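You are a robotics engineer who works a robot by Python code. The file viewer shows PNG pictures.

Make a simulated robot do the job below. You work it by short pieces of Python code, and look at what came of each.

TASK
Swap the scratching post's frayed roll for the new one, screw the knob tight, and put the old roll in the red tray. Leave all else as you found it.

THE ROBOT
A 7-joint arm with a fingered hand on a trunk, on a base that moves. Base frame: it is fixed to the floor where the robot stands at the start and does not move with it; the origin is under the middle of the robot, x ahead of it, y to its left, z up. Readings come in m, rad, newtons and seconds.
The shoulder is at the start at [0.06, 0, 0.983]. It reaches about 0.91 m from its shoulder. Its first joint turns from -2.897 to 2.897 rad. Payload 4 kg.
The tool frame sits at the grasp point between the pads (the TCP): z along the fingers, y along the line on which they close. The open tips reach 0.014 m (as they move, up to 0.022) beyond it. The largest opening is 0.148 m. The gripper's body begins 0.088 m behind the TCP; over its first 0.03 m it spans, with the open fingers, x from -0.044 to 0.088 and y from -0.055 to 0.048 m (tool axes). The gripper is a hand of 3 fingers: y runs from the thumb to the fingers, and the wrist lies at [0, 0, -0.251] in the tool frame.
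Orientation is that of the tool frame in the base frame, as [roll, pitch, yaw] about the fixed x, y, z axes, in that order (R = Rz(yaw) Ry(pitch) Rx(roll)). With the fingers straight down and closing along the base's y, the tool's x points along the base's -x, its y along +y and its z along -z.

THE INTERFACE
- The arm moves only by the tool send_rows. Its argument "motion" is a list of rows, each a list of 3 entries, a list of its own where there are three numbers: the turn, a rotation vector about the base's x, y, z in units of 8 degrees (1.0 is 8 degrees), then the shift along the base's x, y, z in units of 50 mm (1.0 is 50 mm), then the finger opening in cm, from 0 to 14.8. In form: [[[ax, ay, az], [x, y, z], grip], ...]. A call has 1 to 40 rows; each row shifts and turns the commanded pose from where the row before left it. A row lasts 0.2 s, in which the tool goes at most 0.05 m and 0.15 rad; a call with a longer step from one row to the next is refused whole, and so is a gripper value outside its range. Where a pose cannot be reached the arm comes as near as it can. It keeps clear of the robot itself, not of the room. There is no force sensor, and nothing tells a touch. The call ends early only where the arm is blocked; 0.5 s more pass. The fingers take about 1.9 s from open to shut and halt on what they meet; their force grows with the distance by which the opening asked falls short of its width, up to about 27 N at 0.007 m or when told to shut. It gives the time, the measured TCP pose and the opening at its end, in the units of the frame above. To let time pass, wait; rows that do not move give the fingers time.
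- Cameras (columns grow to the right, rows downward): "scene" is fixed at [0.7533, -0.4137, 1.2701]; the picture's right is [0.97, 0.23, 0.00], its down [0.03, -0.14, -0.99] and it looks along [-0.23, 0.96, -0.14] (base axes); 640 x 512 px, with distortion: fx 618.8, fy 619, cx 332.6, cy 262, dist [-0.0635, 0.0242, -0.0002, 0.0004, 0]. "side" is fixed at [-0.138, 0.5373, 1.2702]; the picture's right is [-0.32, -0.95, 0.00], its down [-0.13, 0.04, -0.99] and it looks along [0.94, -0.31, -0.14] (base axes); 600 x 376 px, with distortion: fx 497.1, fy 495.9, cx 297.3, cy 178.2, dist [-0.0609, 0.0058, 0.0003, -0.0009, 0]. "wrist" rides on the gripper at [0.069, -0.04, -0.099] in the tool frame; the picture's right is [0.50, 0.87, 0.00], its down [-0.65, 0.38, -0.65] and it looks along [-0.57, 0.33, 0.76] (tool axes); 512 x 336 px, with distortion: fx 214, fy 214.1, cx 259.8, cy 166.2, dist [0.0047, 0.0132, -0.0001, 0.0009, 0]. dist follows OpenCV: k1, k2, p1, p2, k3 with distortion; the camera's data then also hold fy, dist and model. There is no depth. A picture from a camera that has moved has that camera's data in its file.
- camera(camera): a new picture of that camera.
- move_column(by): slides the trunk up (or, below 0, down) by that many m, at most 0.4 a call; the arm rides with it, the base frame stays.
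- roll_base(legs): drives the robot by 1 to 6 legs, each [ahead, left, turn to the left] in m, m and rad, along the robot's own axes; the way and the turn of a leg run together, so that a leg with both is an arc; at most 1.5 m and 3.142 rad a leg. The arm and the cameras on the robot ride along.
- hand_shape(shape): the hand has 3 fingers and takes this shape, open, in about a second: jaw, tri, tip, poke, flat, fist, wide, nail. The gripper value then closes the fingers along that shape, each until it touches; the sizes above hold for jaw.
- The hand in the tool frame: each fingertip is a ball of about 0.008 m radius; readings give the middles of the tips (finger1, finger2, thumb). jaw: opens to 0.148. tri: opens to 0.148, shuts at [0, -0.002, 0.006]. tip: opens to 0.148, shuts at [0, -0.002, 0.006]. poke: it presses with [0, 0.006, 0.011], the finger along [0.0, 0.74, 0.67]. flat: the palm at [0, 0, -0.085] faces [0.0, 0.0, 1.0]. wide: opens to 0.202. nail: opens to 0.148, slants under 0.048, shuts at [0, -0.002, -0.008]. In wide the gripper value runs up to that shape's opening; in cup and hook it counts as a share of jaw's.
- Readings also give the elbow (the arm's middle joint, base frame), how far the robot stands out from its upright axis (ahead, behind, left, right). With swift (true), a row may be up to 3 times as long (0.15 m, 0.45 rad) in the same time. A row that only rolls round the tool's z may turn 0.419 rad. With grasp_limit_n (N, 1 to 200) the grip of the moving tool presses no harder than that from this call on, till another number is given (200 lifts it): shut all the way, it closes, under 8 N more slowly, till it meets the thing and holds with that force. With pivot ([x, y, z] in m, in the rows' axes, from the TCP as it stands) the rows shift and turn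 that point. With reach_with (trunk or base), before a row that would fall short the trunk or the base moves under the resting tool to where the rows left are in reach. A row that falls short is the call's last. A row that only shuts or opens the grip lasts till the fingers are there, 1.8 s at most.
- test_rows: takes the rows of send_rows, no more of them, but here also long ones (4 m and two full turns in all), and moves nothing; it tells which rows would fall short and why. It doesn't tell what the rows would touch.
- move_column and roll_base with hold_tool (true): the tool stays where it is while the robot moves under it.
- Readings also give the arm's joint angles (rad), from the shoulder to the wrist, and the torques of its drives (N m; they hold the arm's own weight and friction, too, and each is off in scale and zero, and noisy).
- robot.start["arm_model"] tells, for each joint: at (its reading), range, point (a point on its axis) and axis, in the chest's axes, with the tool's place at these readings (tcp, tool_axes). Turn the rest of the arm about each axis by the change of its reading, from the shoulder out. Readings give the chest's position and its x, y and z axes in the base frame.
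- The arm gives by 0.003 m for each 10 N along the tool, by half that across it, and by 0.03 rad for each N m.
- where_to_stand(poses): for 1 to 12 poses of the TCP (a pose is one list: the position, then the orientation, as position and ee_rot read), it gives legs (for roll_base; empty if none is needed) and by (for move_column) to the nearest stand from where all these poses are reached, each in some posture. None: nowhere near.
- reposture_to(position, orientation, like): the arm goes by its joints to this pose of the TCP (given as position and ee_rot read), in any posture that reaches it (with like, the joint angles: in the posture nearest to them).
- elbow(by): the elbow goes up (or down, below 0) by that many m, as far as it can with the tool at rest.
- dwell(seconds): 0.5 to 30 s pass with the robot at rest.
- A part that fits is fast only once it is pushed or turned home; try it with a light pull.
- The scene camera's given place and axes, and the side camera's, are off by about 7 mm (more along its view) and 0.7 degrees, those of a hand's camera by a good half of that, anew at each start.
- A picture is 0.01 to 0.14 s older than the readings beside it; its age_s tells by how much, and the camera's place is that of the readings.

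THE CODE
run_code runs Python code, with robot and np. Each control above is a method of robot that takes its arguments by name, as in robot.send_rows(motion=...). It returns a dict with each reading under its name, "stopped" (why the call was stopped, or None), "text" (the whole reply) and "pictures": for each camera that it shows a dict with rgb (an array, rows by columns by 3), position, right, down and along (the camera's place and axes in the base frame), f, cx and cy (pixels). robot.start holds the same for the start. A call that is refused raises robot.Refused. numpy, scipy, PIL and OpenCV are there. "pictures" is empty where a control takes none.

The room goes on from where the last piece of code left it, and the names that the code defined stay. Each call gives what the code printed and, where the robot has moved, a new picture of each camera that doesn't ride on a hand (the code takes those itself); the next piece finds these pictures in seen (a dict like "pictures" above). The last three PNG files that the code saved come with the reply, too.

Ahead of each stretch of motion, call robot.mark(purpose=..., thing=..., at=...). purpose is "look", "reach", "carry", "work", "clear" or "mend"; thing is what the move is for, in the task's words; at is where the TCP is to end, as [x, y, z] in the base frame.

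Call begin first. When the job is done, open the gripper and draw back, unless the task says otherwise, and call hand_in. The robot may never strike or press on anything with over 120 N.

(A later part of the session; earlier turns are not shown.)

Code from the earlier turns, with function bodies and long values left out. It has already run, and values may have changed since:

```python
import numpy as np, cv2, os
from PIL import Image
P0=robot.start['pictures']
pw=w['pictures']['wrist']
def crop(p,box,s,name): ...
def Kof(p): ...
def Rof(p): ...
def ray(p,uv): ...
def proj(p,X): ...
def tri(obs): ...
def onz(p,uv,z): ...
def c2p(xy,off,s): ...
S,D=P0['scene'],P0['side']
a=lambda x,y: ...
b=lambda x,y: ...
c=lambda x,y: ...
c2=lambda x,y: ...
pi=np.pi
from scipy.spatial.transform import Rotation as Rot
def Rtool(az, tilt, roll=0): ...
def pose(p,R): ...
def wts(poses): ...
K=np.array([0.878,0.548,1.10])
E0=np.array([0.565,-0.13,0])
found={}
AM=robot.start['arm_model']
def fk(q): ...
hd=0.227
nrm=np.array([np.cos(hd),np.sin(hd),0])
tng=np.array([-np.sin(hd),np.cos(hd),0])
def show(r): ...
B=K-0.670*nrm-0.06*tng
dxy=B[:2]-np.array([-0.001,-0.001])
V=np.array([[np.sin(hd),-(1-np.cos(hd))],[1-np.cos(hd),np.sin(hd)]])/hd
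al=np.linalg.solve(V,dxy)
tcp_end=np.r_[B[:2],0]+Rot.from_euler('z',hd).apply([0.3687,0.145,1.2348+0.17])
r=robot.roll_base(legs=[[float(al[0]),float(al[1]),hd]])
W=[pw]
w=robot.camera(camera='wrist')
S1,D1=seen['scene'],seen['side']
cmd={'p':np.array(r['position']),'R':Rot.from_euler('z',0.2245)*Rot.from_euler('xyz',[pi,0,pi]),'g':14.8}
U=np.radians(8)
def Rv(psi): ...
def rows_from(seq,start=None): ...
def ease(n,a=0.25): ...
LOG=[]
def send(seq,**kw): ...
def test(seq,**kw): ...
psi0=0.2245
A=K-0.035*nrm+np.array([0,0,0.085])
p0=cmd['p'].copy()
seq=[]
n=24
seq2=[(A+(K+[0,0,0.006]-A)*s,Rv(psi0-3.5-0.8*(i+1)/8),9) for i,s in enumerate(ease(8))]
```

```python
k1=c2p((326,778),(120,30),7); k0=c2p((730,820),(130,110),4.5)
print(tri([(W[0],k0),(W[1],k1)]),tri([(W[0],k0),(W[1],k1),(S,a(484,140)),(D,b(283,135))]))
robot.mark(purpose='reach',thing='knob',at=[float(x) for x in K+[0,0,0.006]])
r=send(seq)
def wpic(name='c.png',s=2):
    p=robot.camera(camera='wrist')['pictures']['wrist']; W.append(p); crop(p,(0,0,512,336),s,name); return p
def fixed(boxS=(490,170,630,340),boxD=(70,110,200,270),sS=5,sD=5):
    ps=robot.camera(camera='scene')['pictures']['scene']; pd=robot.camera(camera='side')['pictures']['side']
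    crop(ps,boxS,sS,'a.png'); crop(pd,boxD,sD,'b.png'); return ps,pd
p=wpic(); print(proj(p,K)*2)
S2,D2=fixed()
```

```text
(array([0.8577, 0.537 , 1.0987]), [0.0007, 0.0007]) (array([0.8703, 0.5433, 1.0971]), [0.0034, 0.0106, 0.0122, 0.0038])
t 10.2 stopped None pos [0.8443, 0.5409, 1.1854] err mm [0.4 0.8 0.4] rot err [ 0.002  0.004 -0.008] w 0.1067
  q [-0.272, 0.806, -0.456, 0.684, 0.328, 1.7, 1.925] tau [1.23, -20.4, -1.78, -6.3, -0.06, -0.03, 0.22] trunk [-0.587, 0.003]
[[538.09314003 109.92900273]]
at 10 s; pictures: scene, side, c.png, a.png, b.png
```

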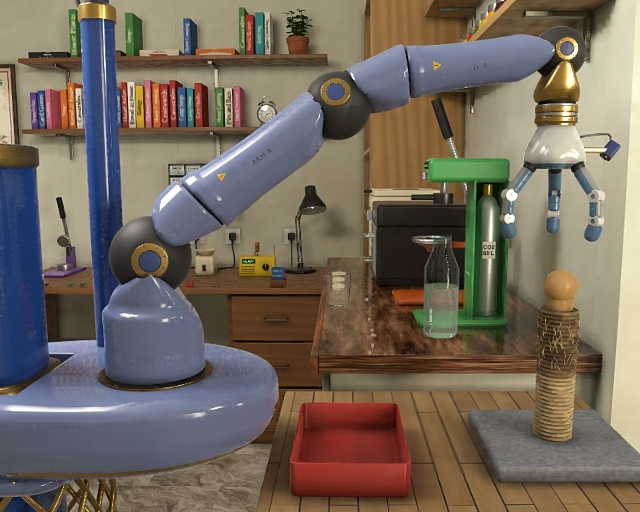

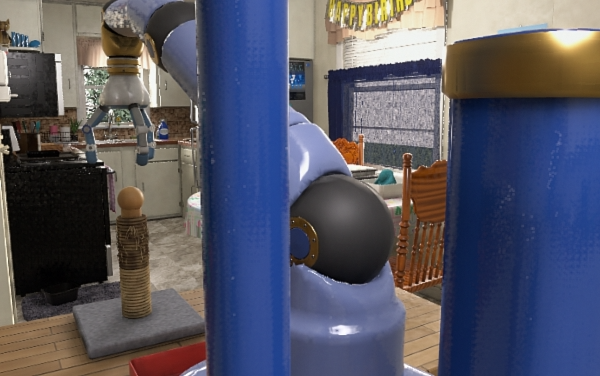

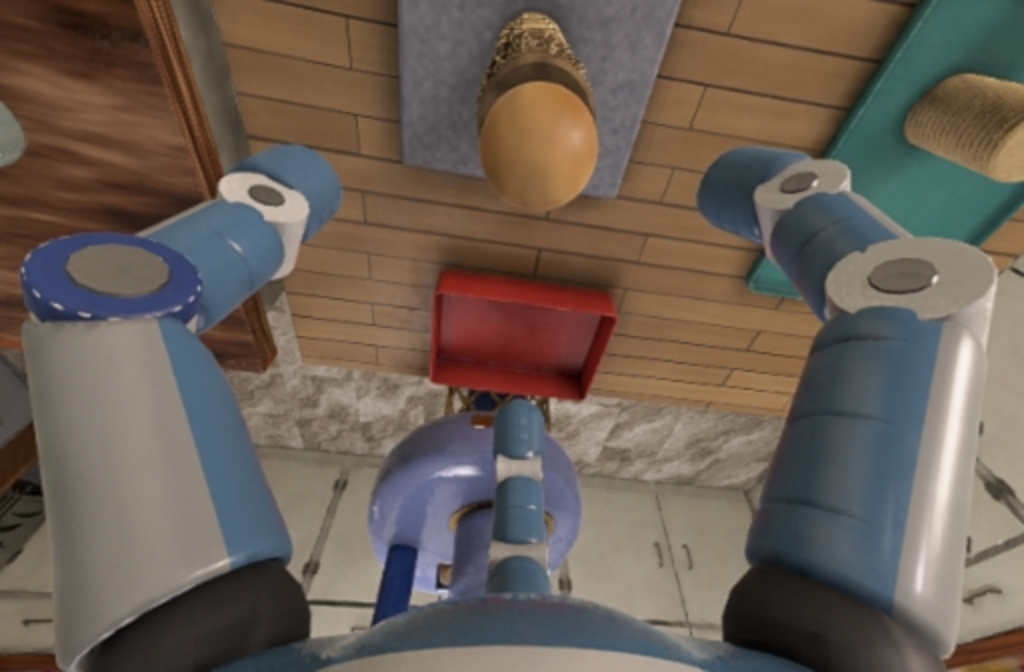

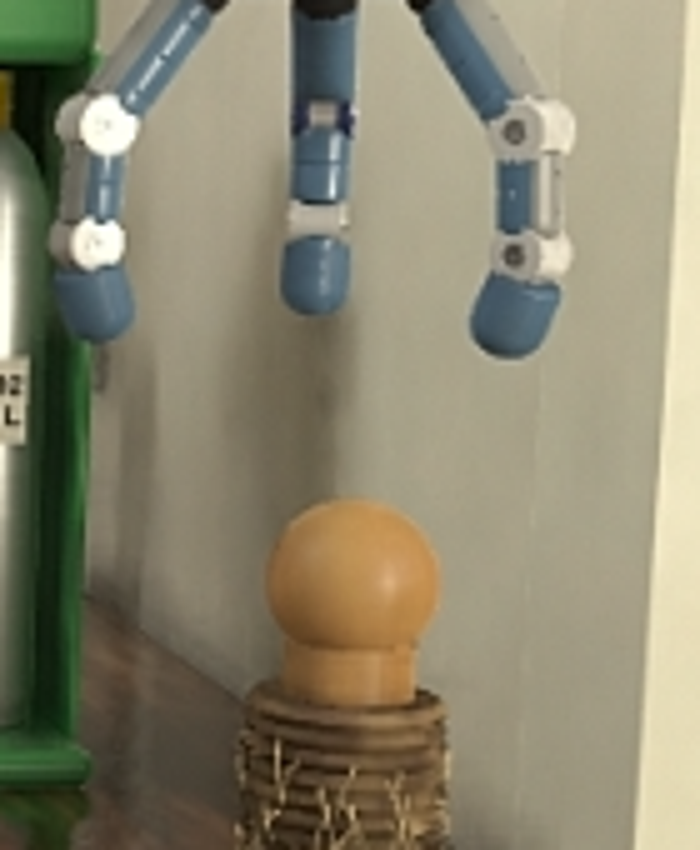

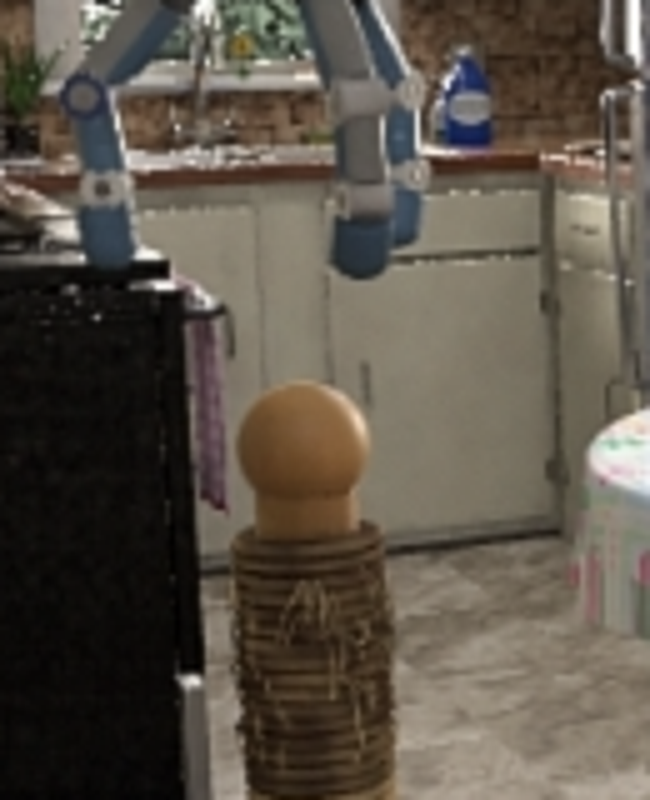

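```python
from scipy.ndimage import map_coordinates, gaussian_filter
from scipy.optimize import least_squares
def edges(p,uv0,r0,angs,dr=4,sig=0.6):
    im=np.stack([gaussian_filter(p['rgb'][...,k].astype(float),sig) for k in range(3)],-1)
    pts=[]
    for t in np.radians(angs):
        rr=np.arange(r0-dr,r0+dr,0.1); xs=uv0[0]+rr*np.cos(t); ys=uv0[1]+rr*np.sin(t)
        v=np.stack([map_coordinates(im[...,k],[ys,xs],order=3) for k in range(3)],-1)
        g=np.linalg.norm(np.gradient(v,axis=0),axis=1); i=g.argmax(); pts.append((xs[i],ys[i]))
    return np.array(pts)
def cone(p,pts):
    ds=np.array([ray(p,q)[1] for q in pts]); keep=np.ones(len(ds),bool)
    for it in range(4):
        v=np.linalg.lstsq(ds[keep],np.ones(keep.sum()),rcond=None)[0]; d=v/np.linalg.norm(v); al=np.arccos(1/np.linalg.norm(v))
        e=(np.arccos(ds@d)-al)*p['f']; keep=np.abs(e)<max(0.35,2*np.std(e[keep]))
    return d,al,float(np.std(e[keep])),int(keep.sum())
def ball(p,uv0,r0,angs,dr=4,name=None):
    pts=edges(p,uv0,r0,angs,dr); d,al,sd,n=cone(p,pts); uv=proj(p,np.array(p['position'])+d)[0]
    if name:
        s=8;R=int(r0+12);x0,y0=int(uv0[0])-R,int(uv0[1])-R
        im=np.array(Image.fromarray(p['rgb']).crop((x0,y0,x0+2*R,y0+2*R)).resize((2*R*s,2*R*s),Image.BICUBIC))
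        for q in list(pts)+[uv]: cv2.circle(im,(int((q[0]-x0+.5)*s),int((q[1]-y0+.5)*s)),2,(0,255,0),-1)
        Image.fromarray(im).save(name)
    return tuple(uv),al,sd,n
bw2=ball(W[2],c(539,147),30,np.arange(0,360,6),5,'c.png'); print(bw2)
bw1=ball(W[1],k1,11.3,np.arange(-20,200,8),2.5); print(bw1,k1)
bs=ball(S2,a(484,140),17,np.arange(145,395,6),2.5,'a.png'); print(bs)
bd=ball(D2,b(283,135),13.3,np.arange(145,395,6),2.5,'b.png'); print(bd)
X,e=tri([(W[0],k0),(W[1],bw1[0]),(W[2],bw2[0])]); print(X,e)
X,e=tri([(W[1],bw1[0]),(W[2],bw2[0])]); print(X,e)
for p,bb in [(W[1],bw1),(W[2],bw2),(S2,bs),(D2,bd)]: print('radius',np.linalg.norm(X-p['position'])*np.sin(bb[1]))
def tips(r):
    return np.array(r['position'])+Rot.from_euler('xyz',r['ee_rot']).apply(r['fingertips'])
T=tips(r); print(T, r['fingertips'])
print('scene',(proj(S2,T)+.5-[490,170])*5-.5); print('side',(proj(D2,T)+.5-[70,110])*5-.5); print('wrist',proj(W[2],T)*2)
```

```text
((np.float64(268.8025209316908), np.float64(74.46014840722727)), np.float64(0.1260927324164417), 0.1348231263523613, 44)
((np.float64(168.02901188107796), np.float64(141.65694648354915)), np.float64(0.04312106545401551), 0.9227309732588191, 28) (166.14285714285714, 140.71428571428572)
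((np.float64(559.555914262407), np.float64(285.9724719323176)), np.float64(0.025152511191841663), 0.12198640609885303, 39)
((np.float64(130.33542711522003), np.float64(198.85937657733908)), np.float64(0.024222500977599582), 0.26054720005261195, 35)
[0.8625 0.5415 1.0951] [0.0021, 0.0023, 0.0006]
[0.8622 0.5417 1.0922] [0.0006, 0.0006]
radius 0.02353756431612885
radius 0.025329081163210844
radius 0.024594154901156583
radius 0.02460583552779726
[[0.89303586 0.50252578 1.17933572]
 [0.7868596  0.51871498 1.17986691]
 [0.85323588 0.6021616  1.17939784]] [[0.0537, 0.0311, 0.0058], [-0.0537, 0.0301, 0.0057], [0.0002, -0.0619, 0.0061]]
scene [[438.82486662 344.96956698]
 [ 51.24409368 328.324525  ]
 [258.09417488 309.18389087]]
side [[411.2400453  226.22451446]
 [375.98998551 251.73954675]
 [141.98647748 243.45652414]]
wrist [[733.98155441 204.5506844 ]
 [520.16278198 426.49218043]
 [314.99691214 203.73429361]]
at 10 s; pictures: c.png, a.png, b.png
```

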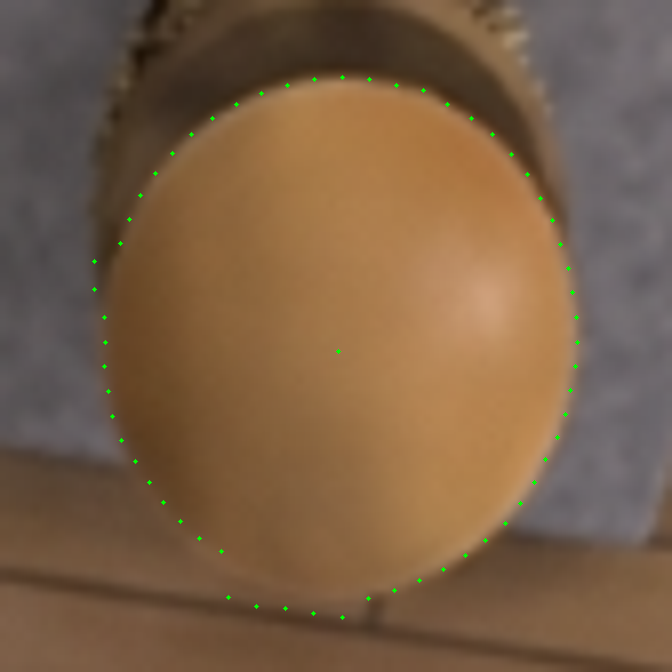

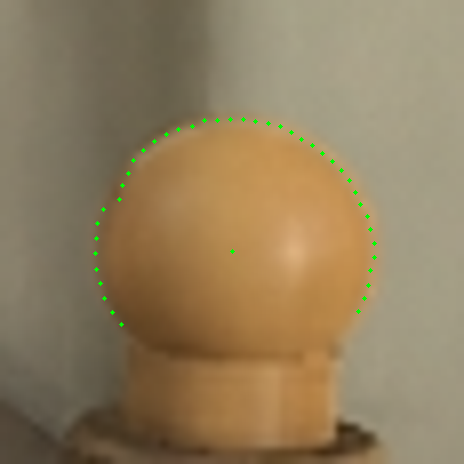

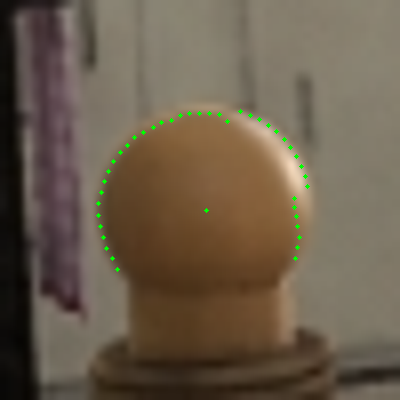

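```python
def panel(items,name):
    ims=[]
    for p,box,s in items:
        im=Image.fromarray(p['rgb']).crop(box); ims.append(im.resize((int(im.width*s),int(im.height*s)),Image.BICUBIC))
    out=Image.new('RGB',(max(i.width for i in ims),sum(i.height for i in ims)));y=0
    for i in ims: out.paste(i,(0,y));y+=i.height
    out.save(name)
panel([(S,(30,175,210,230),6),(S1,(300,55,440,105),6),(S2,(490,200,630,250),6)],'a.png')
panel([(D,(390,105,545,160),6),(D2,(70,135,200,175),6)],'b.png')
```

```text
at 10 s; pictures: a.png, b.png
```

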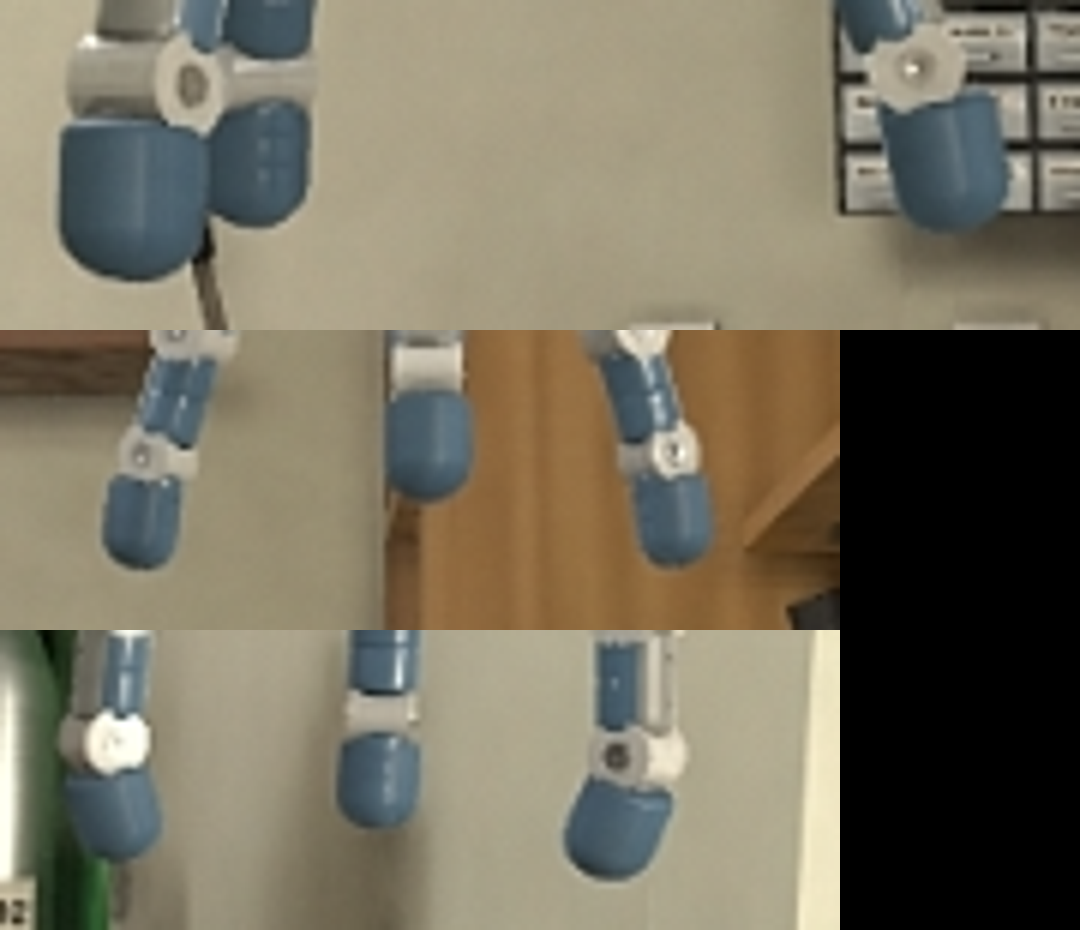

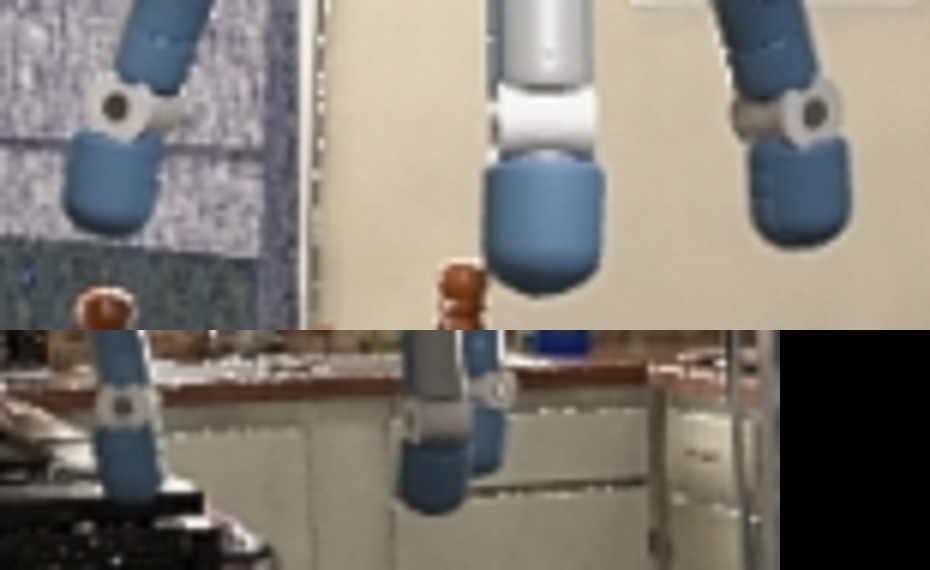

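```python
open_t=np.array([[0.0712,0.0411,0.006],[-0.0712,0.0411,0.006],[0,-0.0822,0.006]])
r_0={'position':[0.369,0.145,1.2355],'ee_rot':[pi,0,pi],'fingertips':open_t}
r_1={'position':[0.5656,0.5591,1.4061],'ee_rot':[3.141,0.004,-2.916],'fingertips':open_t}
r_2=LOG[0]
def pp(off,s,pts): return [c2p(q,off,s) for q in pts]
tipobs=[('scene',r_0,pp((30,175),6,[(256,228),(952,233),(133,281)])),
('scene',r_1,pp((300,55),6,[(141,240),(673,238),(429,171)])),
('scene',r_2,pp((490,200),6,[(610,251),(117,230),(378,198)])),
('side',r_0,pp((390,105),6,[(542,295),(106,236),(800,248)])),
('side',r_2,pp((70,135),6,[(478,146),(432,185),(133,175)]))]
w1=lambda x,y:c2p((x,y),(120,30),7)
pts={'knob':[('scene',S,bs[0],.3),('side',D,b(283,135),.4),('wrist',W[0],k0,.6),('wrist',W[1],w1(325,776),.5),('wrist',W[2],bw2[0],.4)],
'bFL':[('scene',S,a(116,645),1.),('side',D,b(136,662),1.),('wrist',W[0],c2(872,455),1.),('wrist',W[1],w1(830,392),1.),('wrist',W[2],c(403,163),1.)],
'bFR':[('scene',S,a(232,872),1.),('side',D,b(552,572),1.),('wrist',W[0],c2(617,402),1.),('wrist',W[1],w1(318,108),1.),('wrist',W[2],c(616,197),1.)],
'bBR':[('side',D,b(430,450),1.),('wrist',W[1],w1(200,556),1.)],
'bBL':[('scene',S,a(615,640),1.),('side',D,b(80,512),1.),('wrist',W[0],c2(762,592),1.),('wrist',W[1],w1(640,756),1.)],
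'ntop':[('side',D,b(858,299),.5),('wrist',W[0],c2(206,526),.5),('wrist',W[1],c(22,64),.7)],
'rBL':[('scene',S,(397,404),1.),('side',D,b(283,703),1.),('wrist',W[0],c2(921,370),1.),('wrist',W[1],c(491,72),1.),('wrist',W[2],c(436,291),1.)],
'rBR':[('scene',S,(409,463),1.),('side',D,b(715,597),1.),('wrist',W[0],c2(628,302),1.),('wrist',W[2],c(615,316),1.)],
}
def corr(p,x):
    R=Rof(p); q=dict(p); q['position']=np.array(p['position'])+R.T@x[:3]
    R2=Rot.from_rotvec(x[3:]).as_matrix()@R; q['right'],q['down'],q['along']=R2; return q
IDX={'scene':0,'side':6,'wrist':12}
def solve():
    names=list(pts); X0=np.concatenate([tri([(p,uv) for _,p,uv,_ in pts[n]])[0] for n in names])
    def res(x):
        out=[]
        out+=list(x[0:3]/[.005,.005,.012])+list(x[3:6]/.009)+list(x[6:9]/[.005,.005,.012])+list(x[9:12]/.009)+list(x[12:15]/.003)+list(x[15:18]/.005)+list(x[18:20]/.003)
        for cam,rr,uvs in tipobs:
            ft=np.array(rr['fingertips'],float).copy(); rad=ft[:,:2]/np.linalg.norm(ft[:,:2],axis=1)[:,None]; ft[:,:2]+=rad*x[18]
            T=np.array(rr['position'])+Rot.from_euler('xyz',rr['ee_rot']).apply(ft)+[0,0,-0.008-x[19]]
            out+=list(((proj(corr(P0[cam],x[IDX[cam]:IDX[cam]+6]),T)-uvs)/0.9).ravel())
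        for i,n in enumerate(names):
            for cam,p,uv,sg in pts[n]:
                out+=list((proj(corr(p,x[IDX[cam]:IDX[cam]+6]),x[20+3*i:23+3*i])[0]-uv)/sg)
        return np.array(out)
    so=least_squares(res,np.r_[np.zeros(20),X0],loss='soft_l1',x_scale=0.005); x=so.x
    C=np.linalg.inv(so.jac.T@so.jac); sd=np.sqrt(np.diag(C))
    print('rms',np.sqrt(np.mean(so.fun**2)),'max',np.abs(so.fun).max()); print(x[:18].reshape(3,6).round(4),x[18:20].round(4))
    for i,n in enumerate(names): print(n,x[20+3*i:23+3*i].round(4),(sd[20+3*i:23+3*i]*1000).round(1))
    return x,{n:x[20+3*i:23+3*i] for i,n in enumerate(names)}
XC,PT=solve()
def cc(p,cam='wrist'): return corr(p,XC[IDX[cam]:IDX[cam]+6])
for p,bb in [(cc(W[2]),bw2),(cc(S2,'scene'),bs)]: print('radius',np.linalg.norm(PT['knob']-p['position'])*np.sin(bb[1]))
```

```text
rms 0.5122386641238883 max 1.7005814788265818
[[-0.0019  0.0062 -0.0005 -0.0015  0.0153  0.0019]
 [-0.0001  0.0004  0.0055  0.0001 -0.0057 -0.005 ]
 [ 0.001   0.0037  0.0005  0.001   0.0007  0.0042]] [ 0.0022 -0.0004]
knob [0.8609 0.5401 1.0996] [0.7 0.8 2.3]
bFL [0.7325 0.6219 0.8618] [1.4 1.4 2.7]
bFR [0.7794 0.4117 0.8628] [1.3 1.4 2.8]
bBR [0.9921 0.4588 0.8617] [6.5 2.2 4.8]
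bBL [0.943  0.669  0.8636] [1.9 2.1 2.8]
ntop [0.9585 0.1731 0.9463] [2.9 1.6 3.1]
rBL [0.6163 0.5531 0.8892] [1.5 1.2 2.5]
rBR [0.6631 0.3474 0.8886] [1.5 1.4 2.6]
radius 0.024637026343109228
radius 0.024541396277182888
at 10 s; pictures: none, as the robot has not moved
```

```python
K=np.array([0.861,0.5402,1.0996]); G=K+[0,0,0.0045]
robot.mark(purpose='reach',thing='knob',at=[float(x) for x in G])
psi=psi0-3.5; psi1=-4.17
p0=cmd['p'].copy(); n=8; seq=[]
for i,s in enumerate(ease(n)):
    sxy=min(1,s*1.8); sxy=sxy*(2-sxy) if sxy<1 else 1
    p=np.r_[p0[:2]+(G-p0)[:2]*sxy,p0[2]+(G-p0)[2]*s]
    seq.append((p,Rv(psi+(psi1-psi)*(i+1)/n),10.8-(10.8-6.6)*s))
r=send(seq); psi=psi1
p=wpic(); S3,D3=fixed((500,220,620,340),(85,150,175,240),7,8)
uv=proj(cc(p),K)[0]; rad=214*0.0246/np.linalg.norm(K-p['position']); print(uv,rad)
bw3=ball(p,uv,rad,np.arange(0,360,5),6); print(bw3)
o,d=ray(cc(p),bw3[0]); print(o+d*0.0247/np.sin(bw3[1]))
```

```text
t 12.3 stopped None pos [0.859, 0.5409, 1.1035] err mm [-2.   0.7 -0.6] rot err [-0.002  0.004 -0.002] w 0.0641
  q [-0.361, 0.878, -0.625, 0.876, 0.468, 1.504, 2.721] tau [1.29, -20.74, -2.82, -6.59, -0.05, 0.12, 0.17] trunk [-0.587, 0.003]
[257.24450757 144.43984683] 41.061139509208395
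((np.float64(258.9909132674788), np.float64(144.37109055945655)), np.float64(0.19367629130588343), 0.22237148524096476, 54)
[0.86035637 0.5393639  1.09929948]
at 12 s; pictures: scene, side, c.png, a.png, b.png
```

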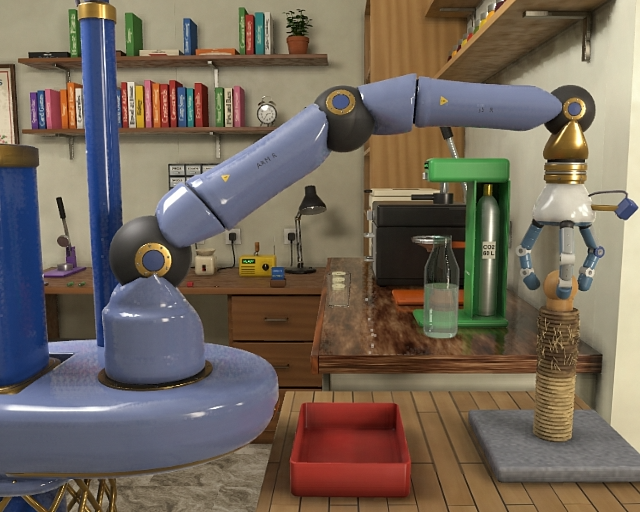

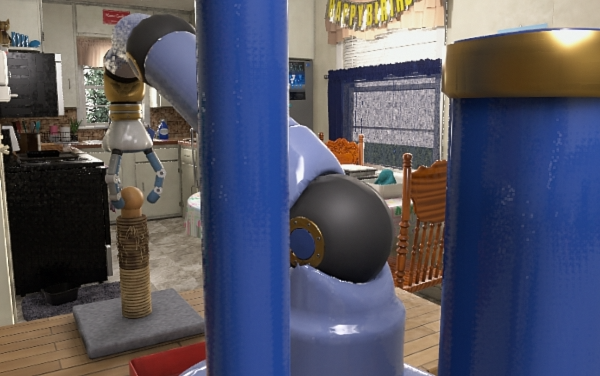

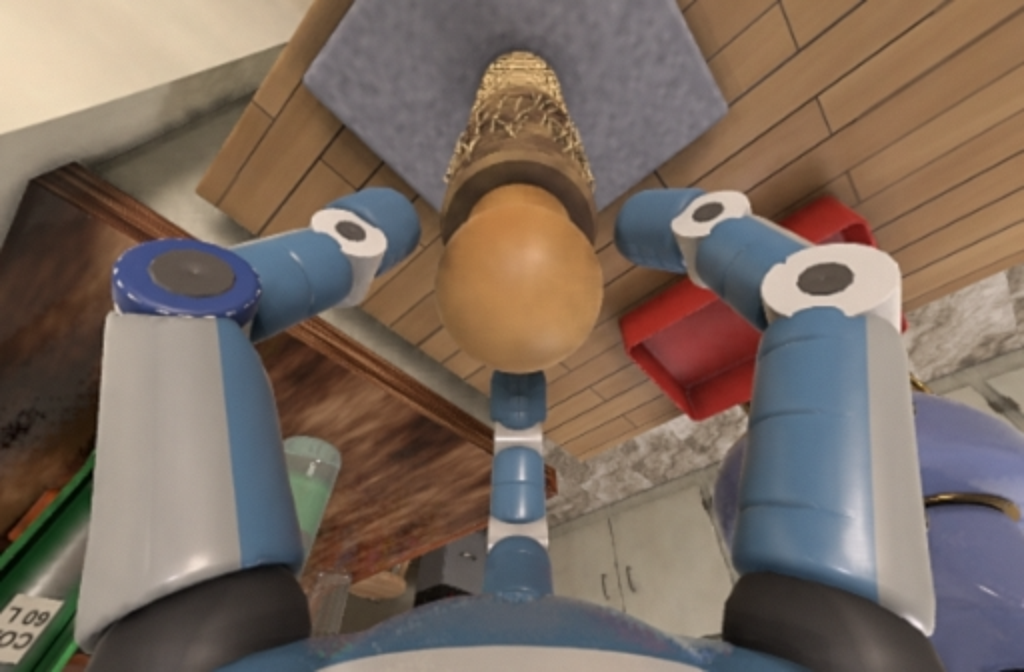

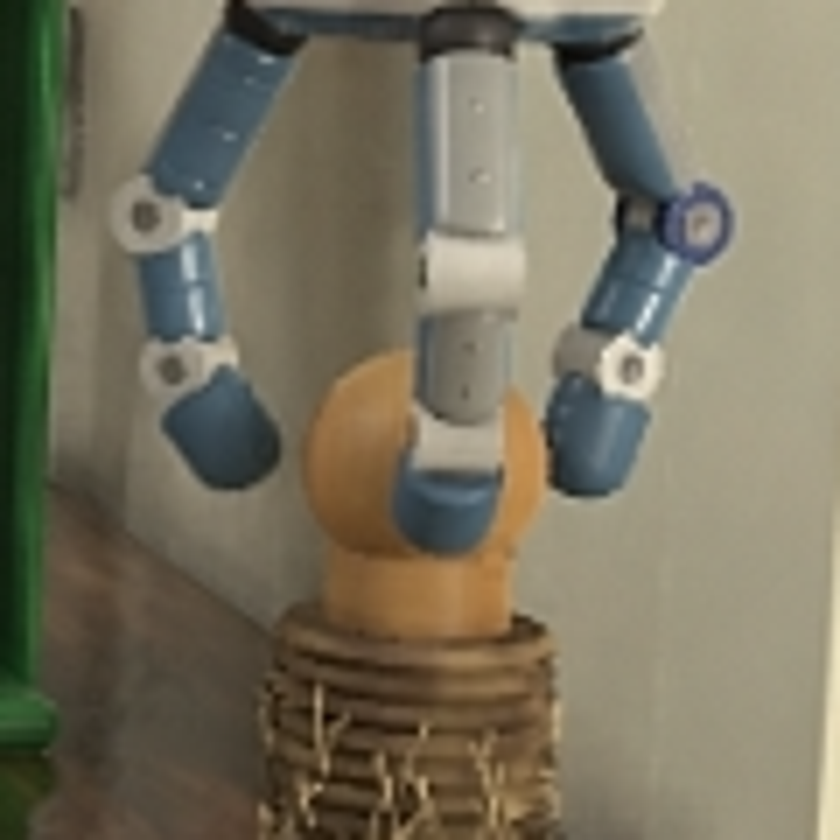

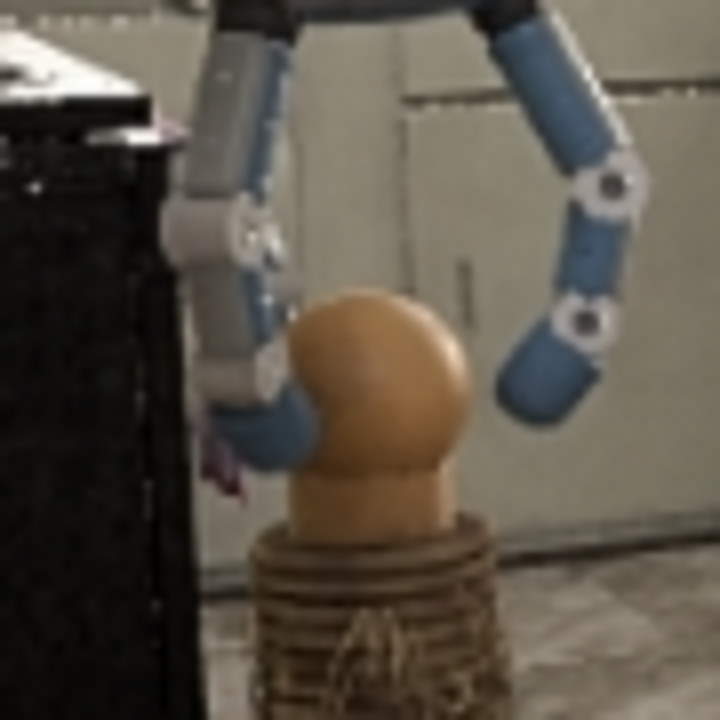

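```python
G=np.array([0.8615,0.5395,1.1043])
robot.mark(purpose='work',thing='knob',at=[float(x) for x in G])
r=send([(G,Rv(psi),5.6),(G,Rv(psi),3.5),(G,Rv(psi),3.5)])
pA=robot.camera(camera='wrist')['pictures']['wrist']; SA=robot.camera(camera='scene')['pictures']['scene']
seq=[];tot=0
for d in [0.05,0.1,0.14,0.14,0.14,0.14,0.09]:
    tot+=d; seq.append((G+[0,0,0.0004*tot],Rv(psi+tot),3.5))
r=send(seq); psi+=tot
pB=robot.camera(camera='wrist')['pictures']['wrist']; SB=robot.camera(camera='scene')['pictures']['scene']
def hpanel(items,name):
    ims=[]
    for p,box,s in items:
        im=Image.fromarray(p['rgb']).crop(box); ims.append(im.resize((int(im.width*s),int(im.height*s)),Image.BICUBIC))
    out=Image.new('RGB',(sum(i.width for i in ims),max(i.height for i in ims)));x=0
    for i in ims: out.paste(i,(x,0));x+=i.width
    out.save(name)
hpanel([(pA,(170,0,350,220),3.5),(pB,(170,0,350,220),3.5)],'c.png')
hpanel([(SA,(515,255,605,385),7),(SB,(515,255,605,385),7)],'a.png')
```

```text
t 13.5 stopped None pos [0.8593, 0.5404, 1.1037] err mm [-2.2  0.9 -0.6] rot err [0.    0.003 0.   ] w 0.0478
  q [-0.36, 0.88, -0.623, 0.873, 0.466, 1.506, 2.717] tau [1.21, -20.5, -2.92, -6.89, -0.06, 0.02, 0.27] trunk [-0.587, 0.003]
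t 15.4 stopped None pos [0.8614, 0.5404, 1.1048] err mm [-0.1  0.9  0.2] rot err [-0.005  0.005 -0.003] w 0.0477
  q [-0.302, 0.857, -0.478, 0.866, 0.354, 1.491, 1.969] tau [0.66, -20.33, -2.05, -6.59, 0.28, -0.17, 0.22] trunk [-0.587, 0.003]
at 15 s; pictures: scene, side, c.png, a.png
```

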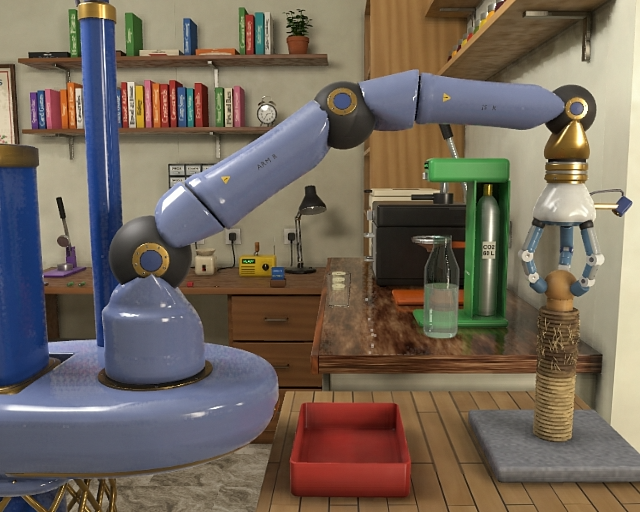

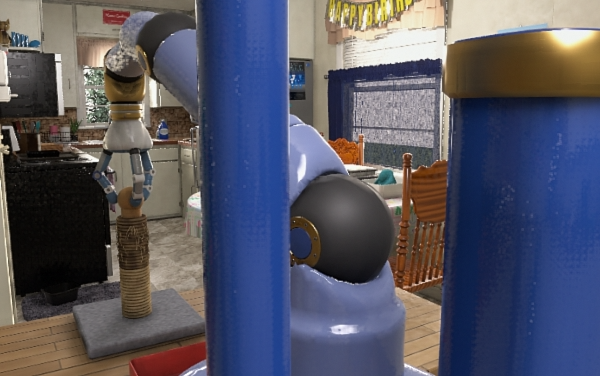

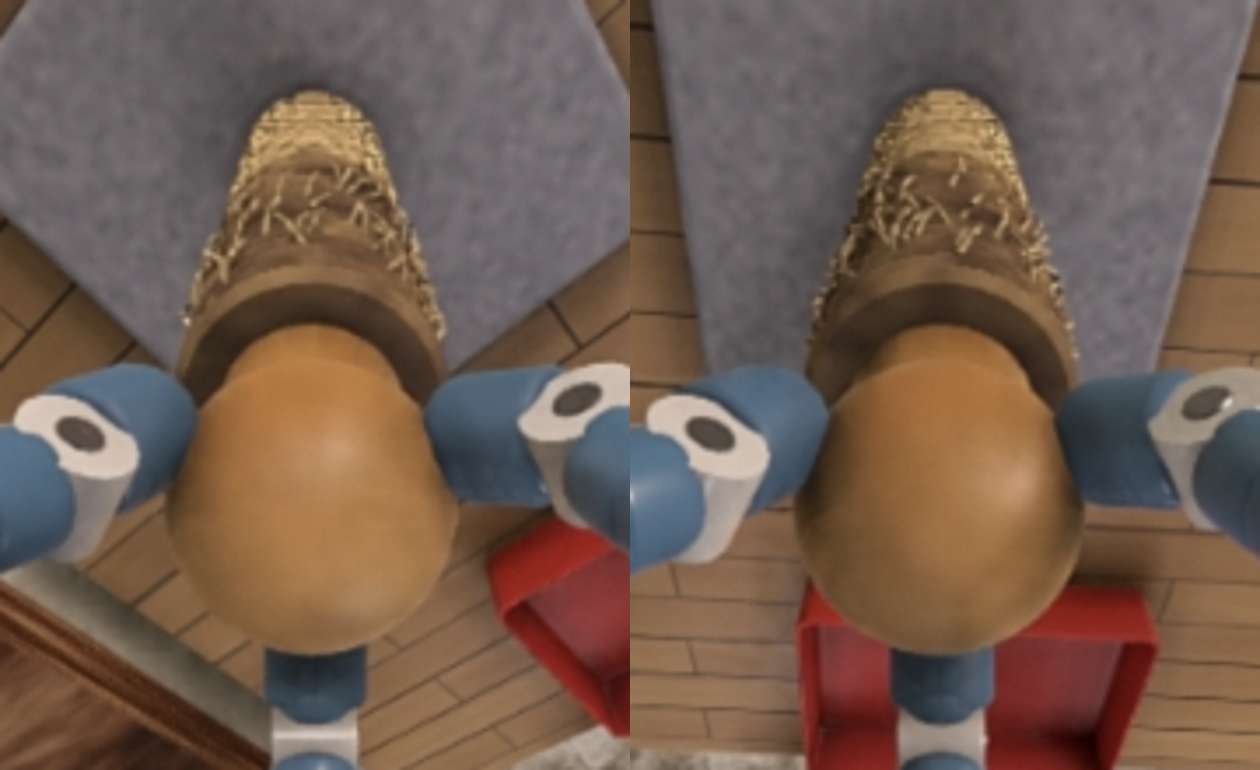

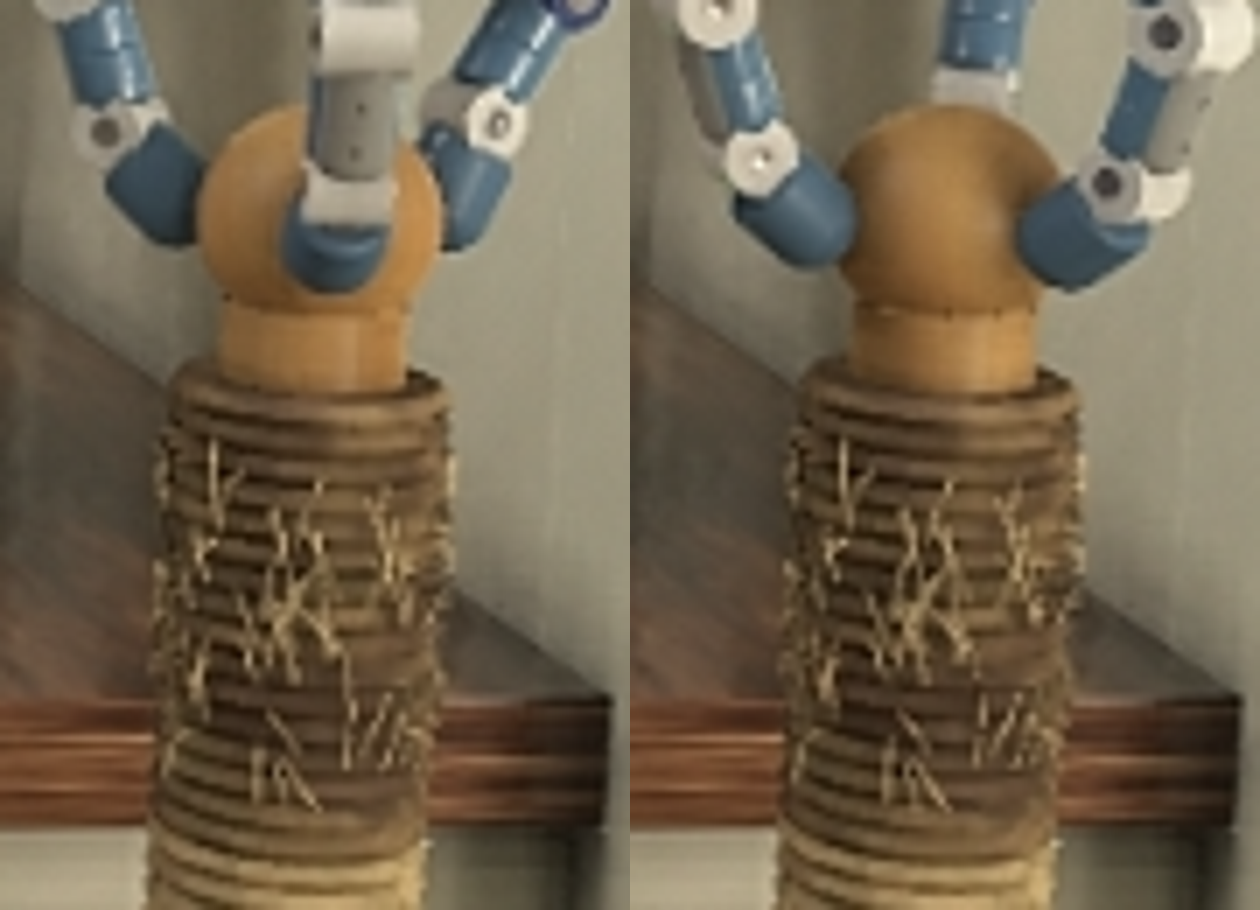

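```python
def helix(dpsi,dz,g,step=0.148):
    n=int(np.ceil(abs(dpsi)/step)); p0=cmd['p'].copy()
    return [(p0+[0,0,dz*(i+1)/n],Rv(psi+dpsi*(i+1)/n),g) for i in range(n)]
seq=helix(4.7,0.0028,3.5)
r=send(seq); psi+=4.7
pC=robot.camera(camera='wrist')['pictures']['wrist']; SC=robot.camera(camera='scene')['pictures']['scene']
hpanel([(pB,(170,0,350,220),3.5),(pC,(170,0,350,220),3.5)],'c.png')
hpanel([(SB,(525,260,595,335),9),(SC,(525,260,595,335),9)],'a.png')
```

```text
t 22.2 stopped None pos [0.8598, 0.541, 1.105] err mm [-1.7  1.5 -2.4] rot err [ 0.004 -0.003  0.005] w 0.0477
  q [0.07, 0.834, 0.391, 0.881, -0.283, 1.466, -2.45] tau [3.96, -25.84, 0.28, -9.81, -1.23, -0.22, 0.2] trunk [-0.587, 0.003]
at 22 s; pictures: scene, side, c.png, a.png
```

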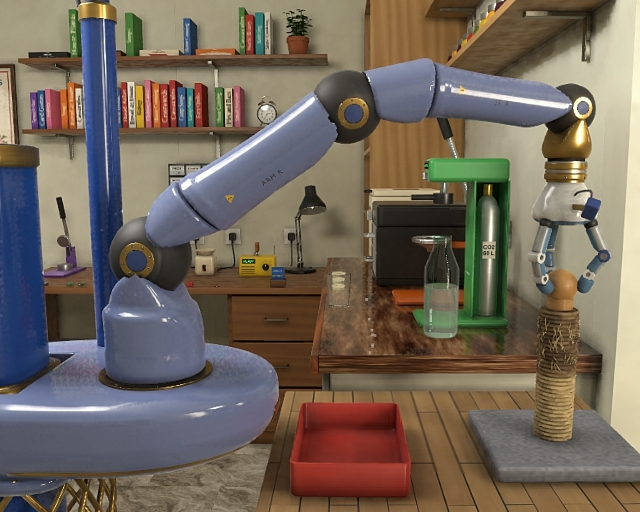

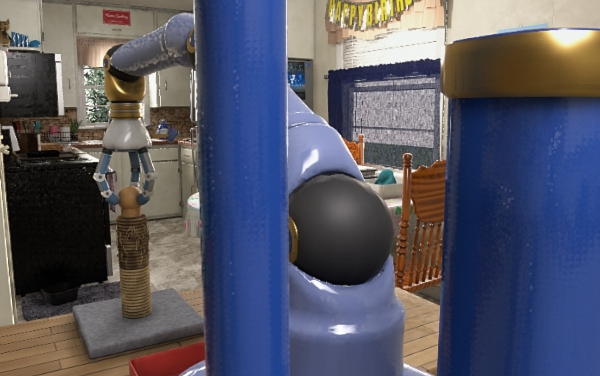

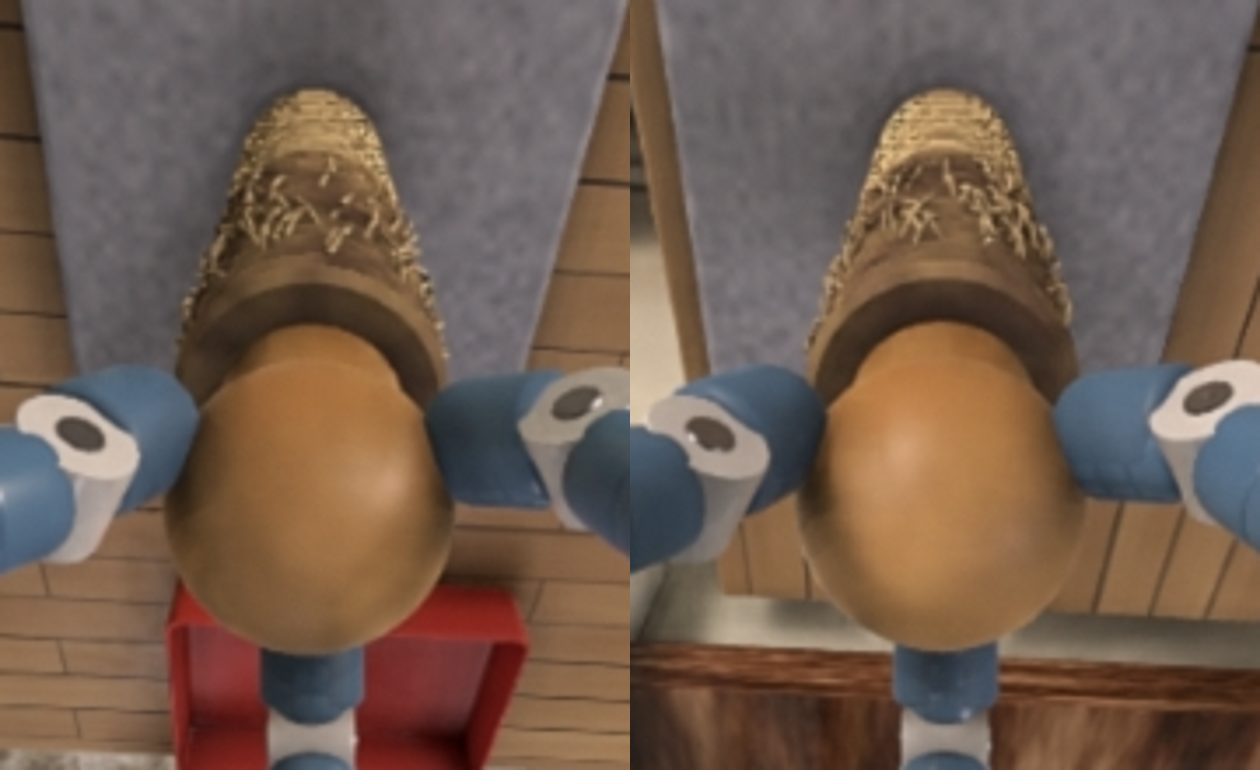

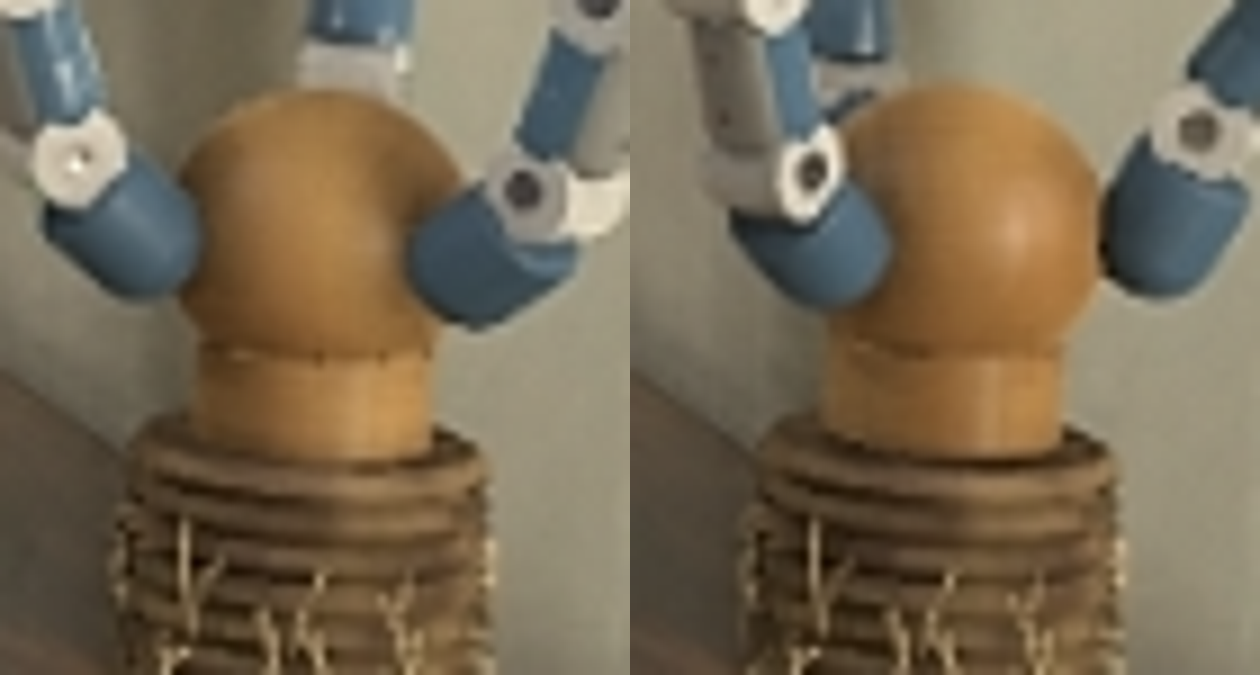

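```python
def knob_scene(ps,angs=np.arange(235,310,3)):
    # top edge of the ball in the scene picture (row), for the rise
    g=ps['rgb'].astype(float); v=(g[...,0]-g[...,2])
    out=[]
    for x in range(557,564):
        col=v[255:280,x]; lo=np.median(col[:4]); hi=np.median(v[276:280,x]); i=np.argmax(col>(lo+hi)/2)
        out.append(255+i-1+((lo+hi)/2-col[i-1])/(col[i]-col[i-1]))
    return round(float(np.mean(out)),2)
print([knob_scene(x) for x in (S,S2,SB,SC)])
G=np.array([0.8607,0.5403,1.1055])
def rewind(psi_to,g_open=6.2,Gn=None,gclose=3.5):
    global psi
    Gn=cmd['p'] if Gn is None else Gn
    seq=[(Gn,Rv(psi),g_open),(Gn,Rv(psi),g_open)]
    d=psi_to-psi; n=int(np.ceil(abs(d)/0.41))
    seq+=[(Gn,Rv(psi+d*(i+1)/n),g_open) for i in range(n)]
    seq+=[(Gn,Rv(psi_to),g_open),(Gn,Rv(psi_to),gclose),(Gn,Rv(psi_to),gclose)]
    r=send(seq); psi=psi_to; return r
robot.mark(purpose='work',thing='knob',at=[float(x) for x in G])
r=rewind(-4.2,Gn=G)
```

```text
[269.57, 269.6, 269.0, 268.89]
t 27.5 stopped None pos [0.8619, 0.5422, 1.1043] err mm [ 1.2  1.9 -1.2] rot err [ 0.005 -0.     0.003] w 0.045
  q [-0.36, 0.871, -0.614, 0.883, 0.463, 1.496, 2.744] tau [0.42, -24.93, -3.65, -8.04, -0.04, 0.31, 0.24] trunk [-0.587, 0.003]
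at 28 s; pictures: scene, side
```

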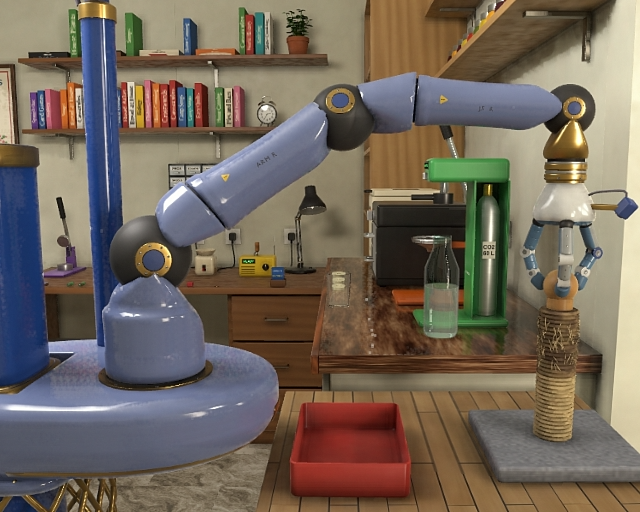

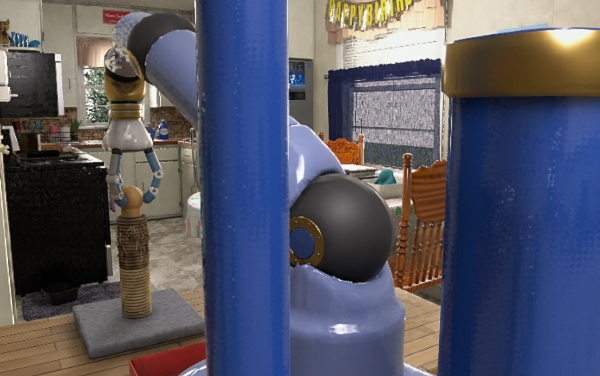

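```python
pD=robot.camera(camera='wrist')['pictures']['wrist']; SD=robot.camera(camera='scene')['pictures']['scene']
hpanel([(pA,(170,0,350,220),3.5),(pD,(170,0,350,220),3.5)],'c.png')
hpanel([(SA,(525,260,595,335),9),(SD,(525,260,595,335),9)],'a.png')
print(r['fingertips'],LOG[2]['fingertips'])
```

```text
[[0.0258, 0.0153, 0.0047], [-0.0234, 0.0149, 0.0053], [0.0, -0.0278, 0.005]] [[0.0242, 0.0145, 0.0039], [-0.0234, 0.0142, 0.0038], [0.0002, -0.0304, 0.0049]]
at 28 s; pictures: c.png, a.png
```

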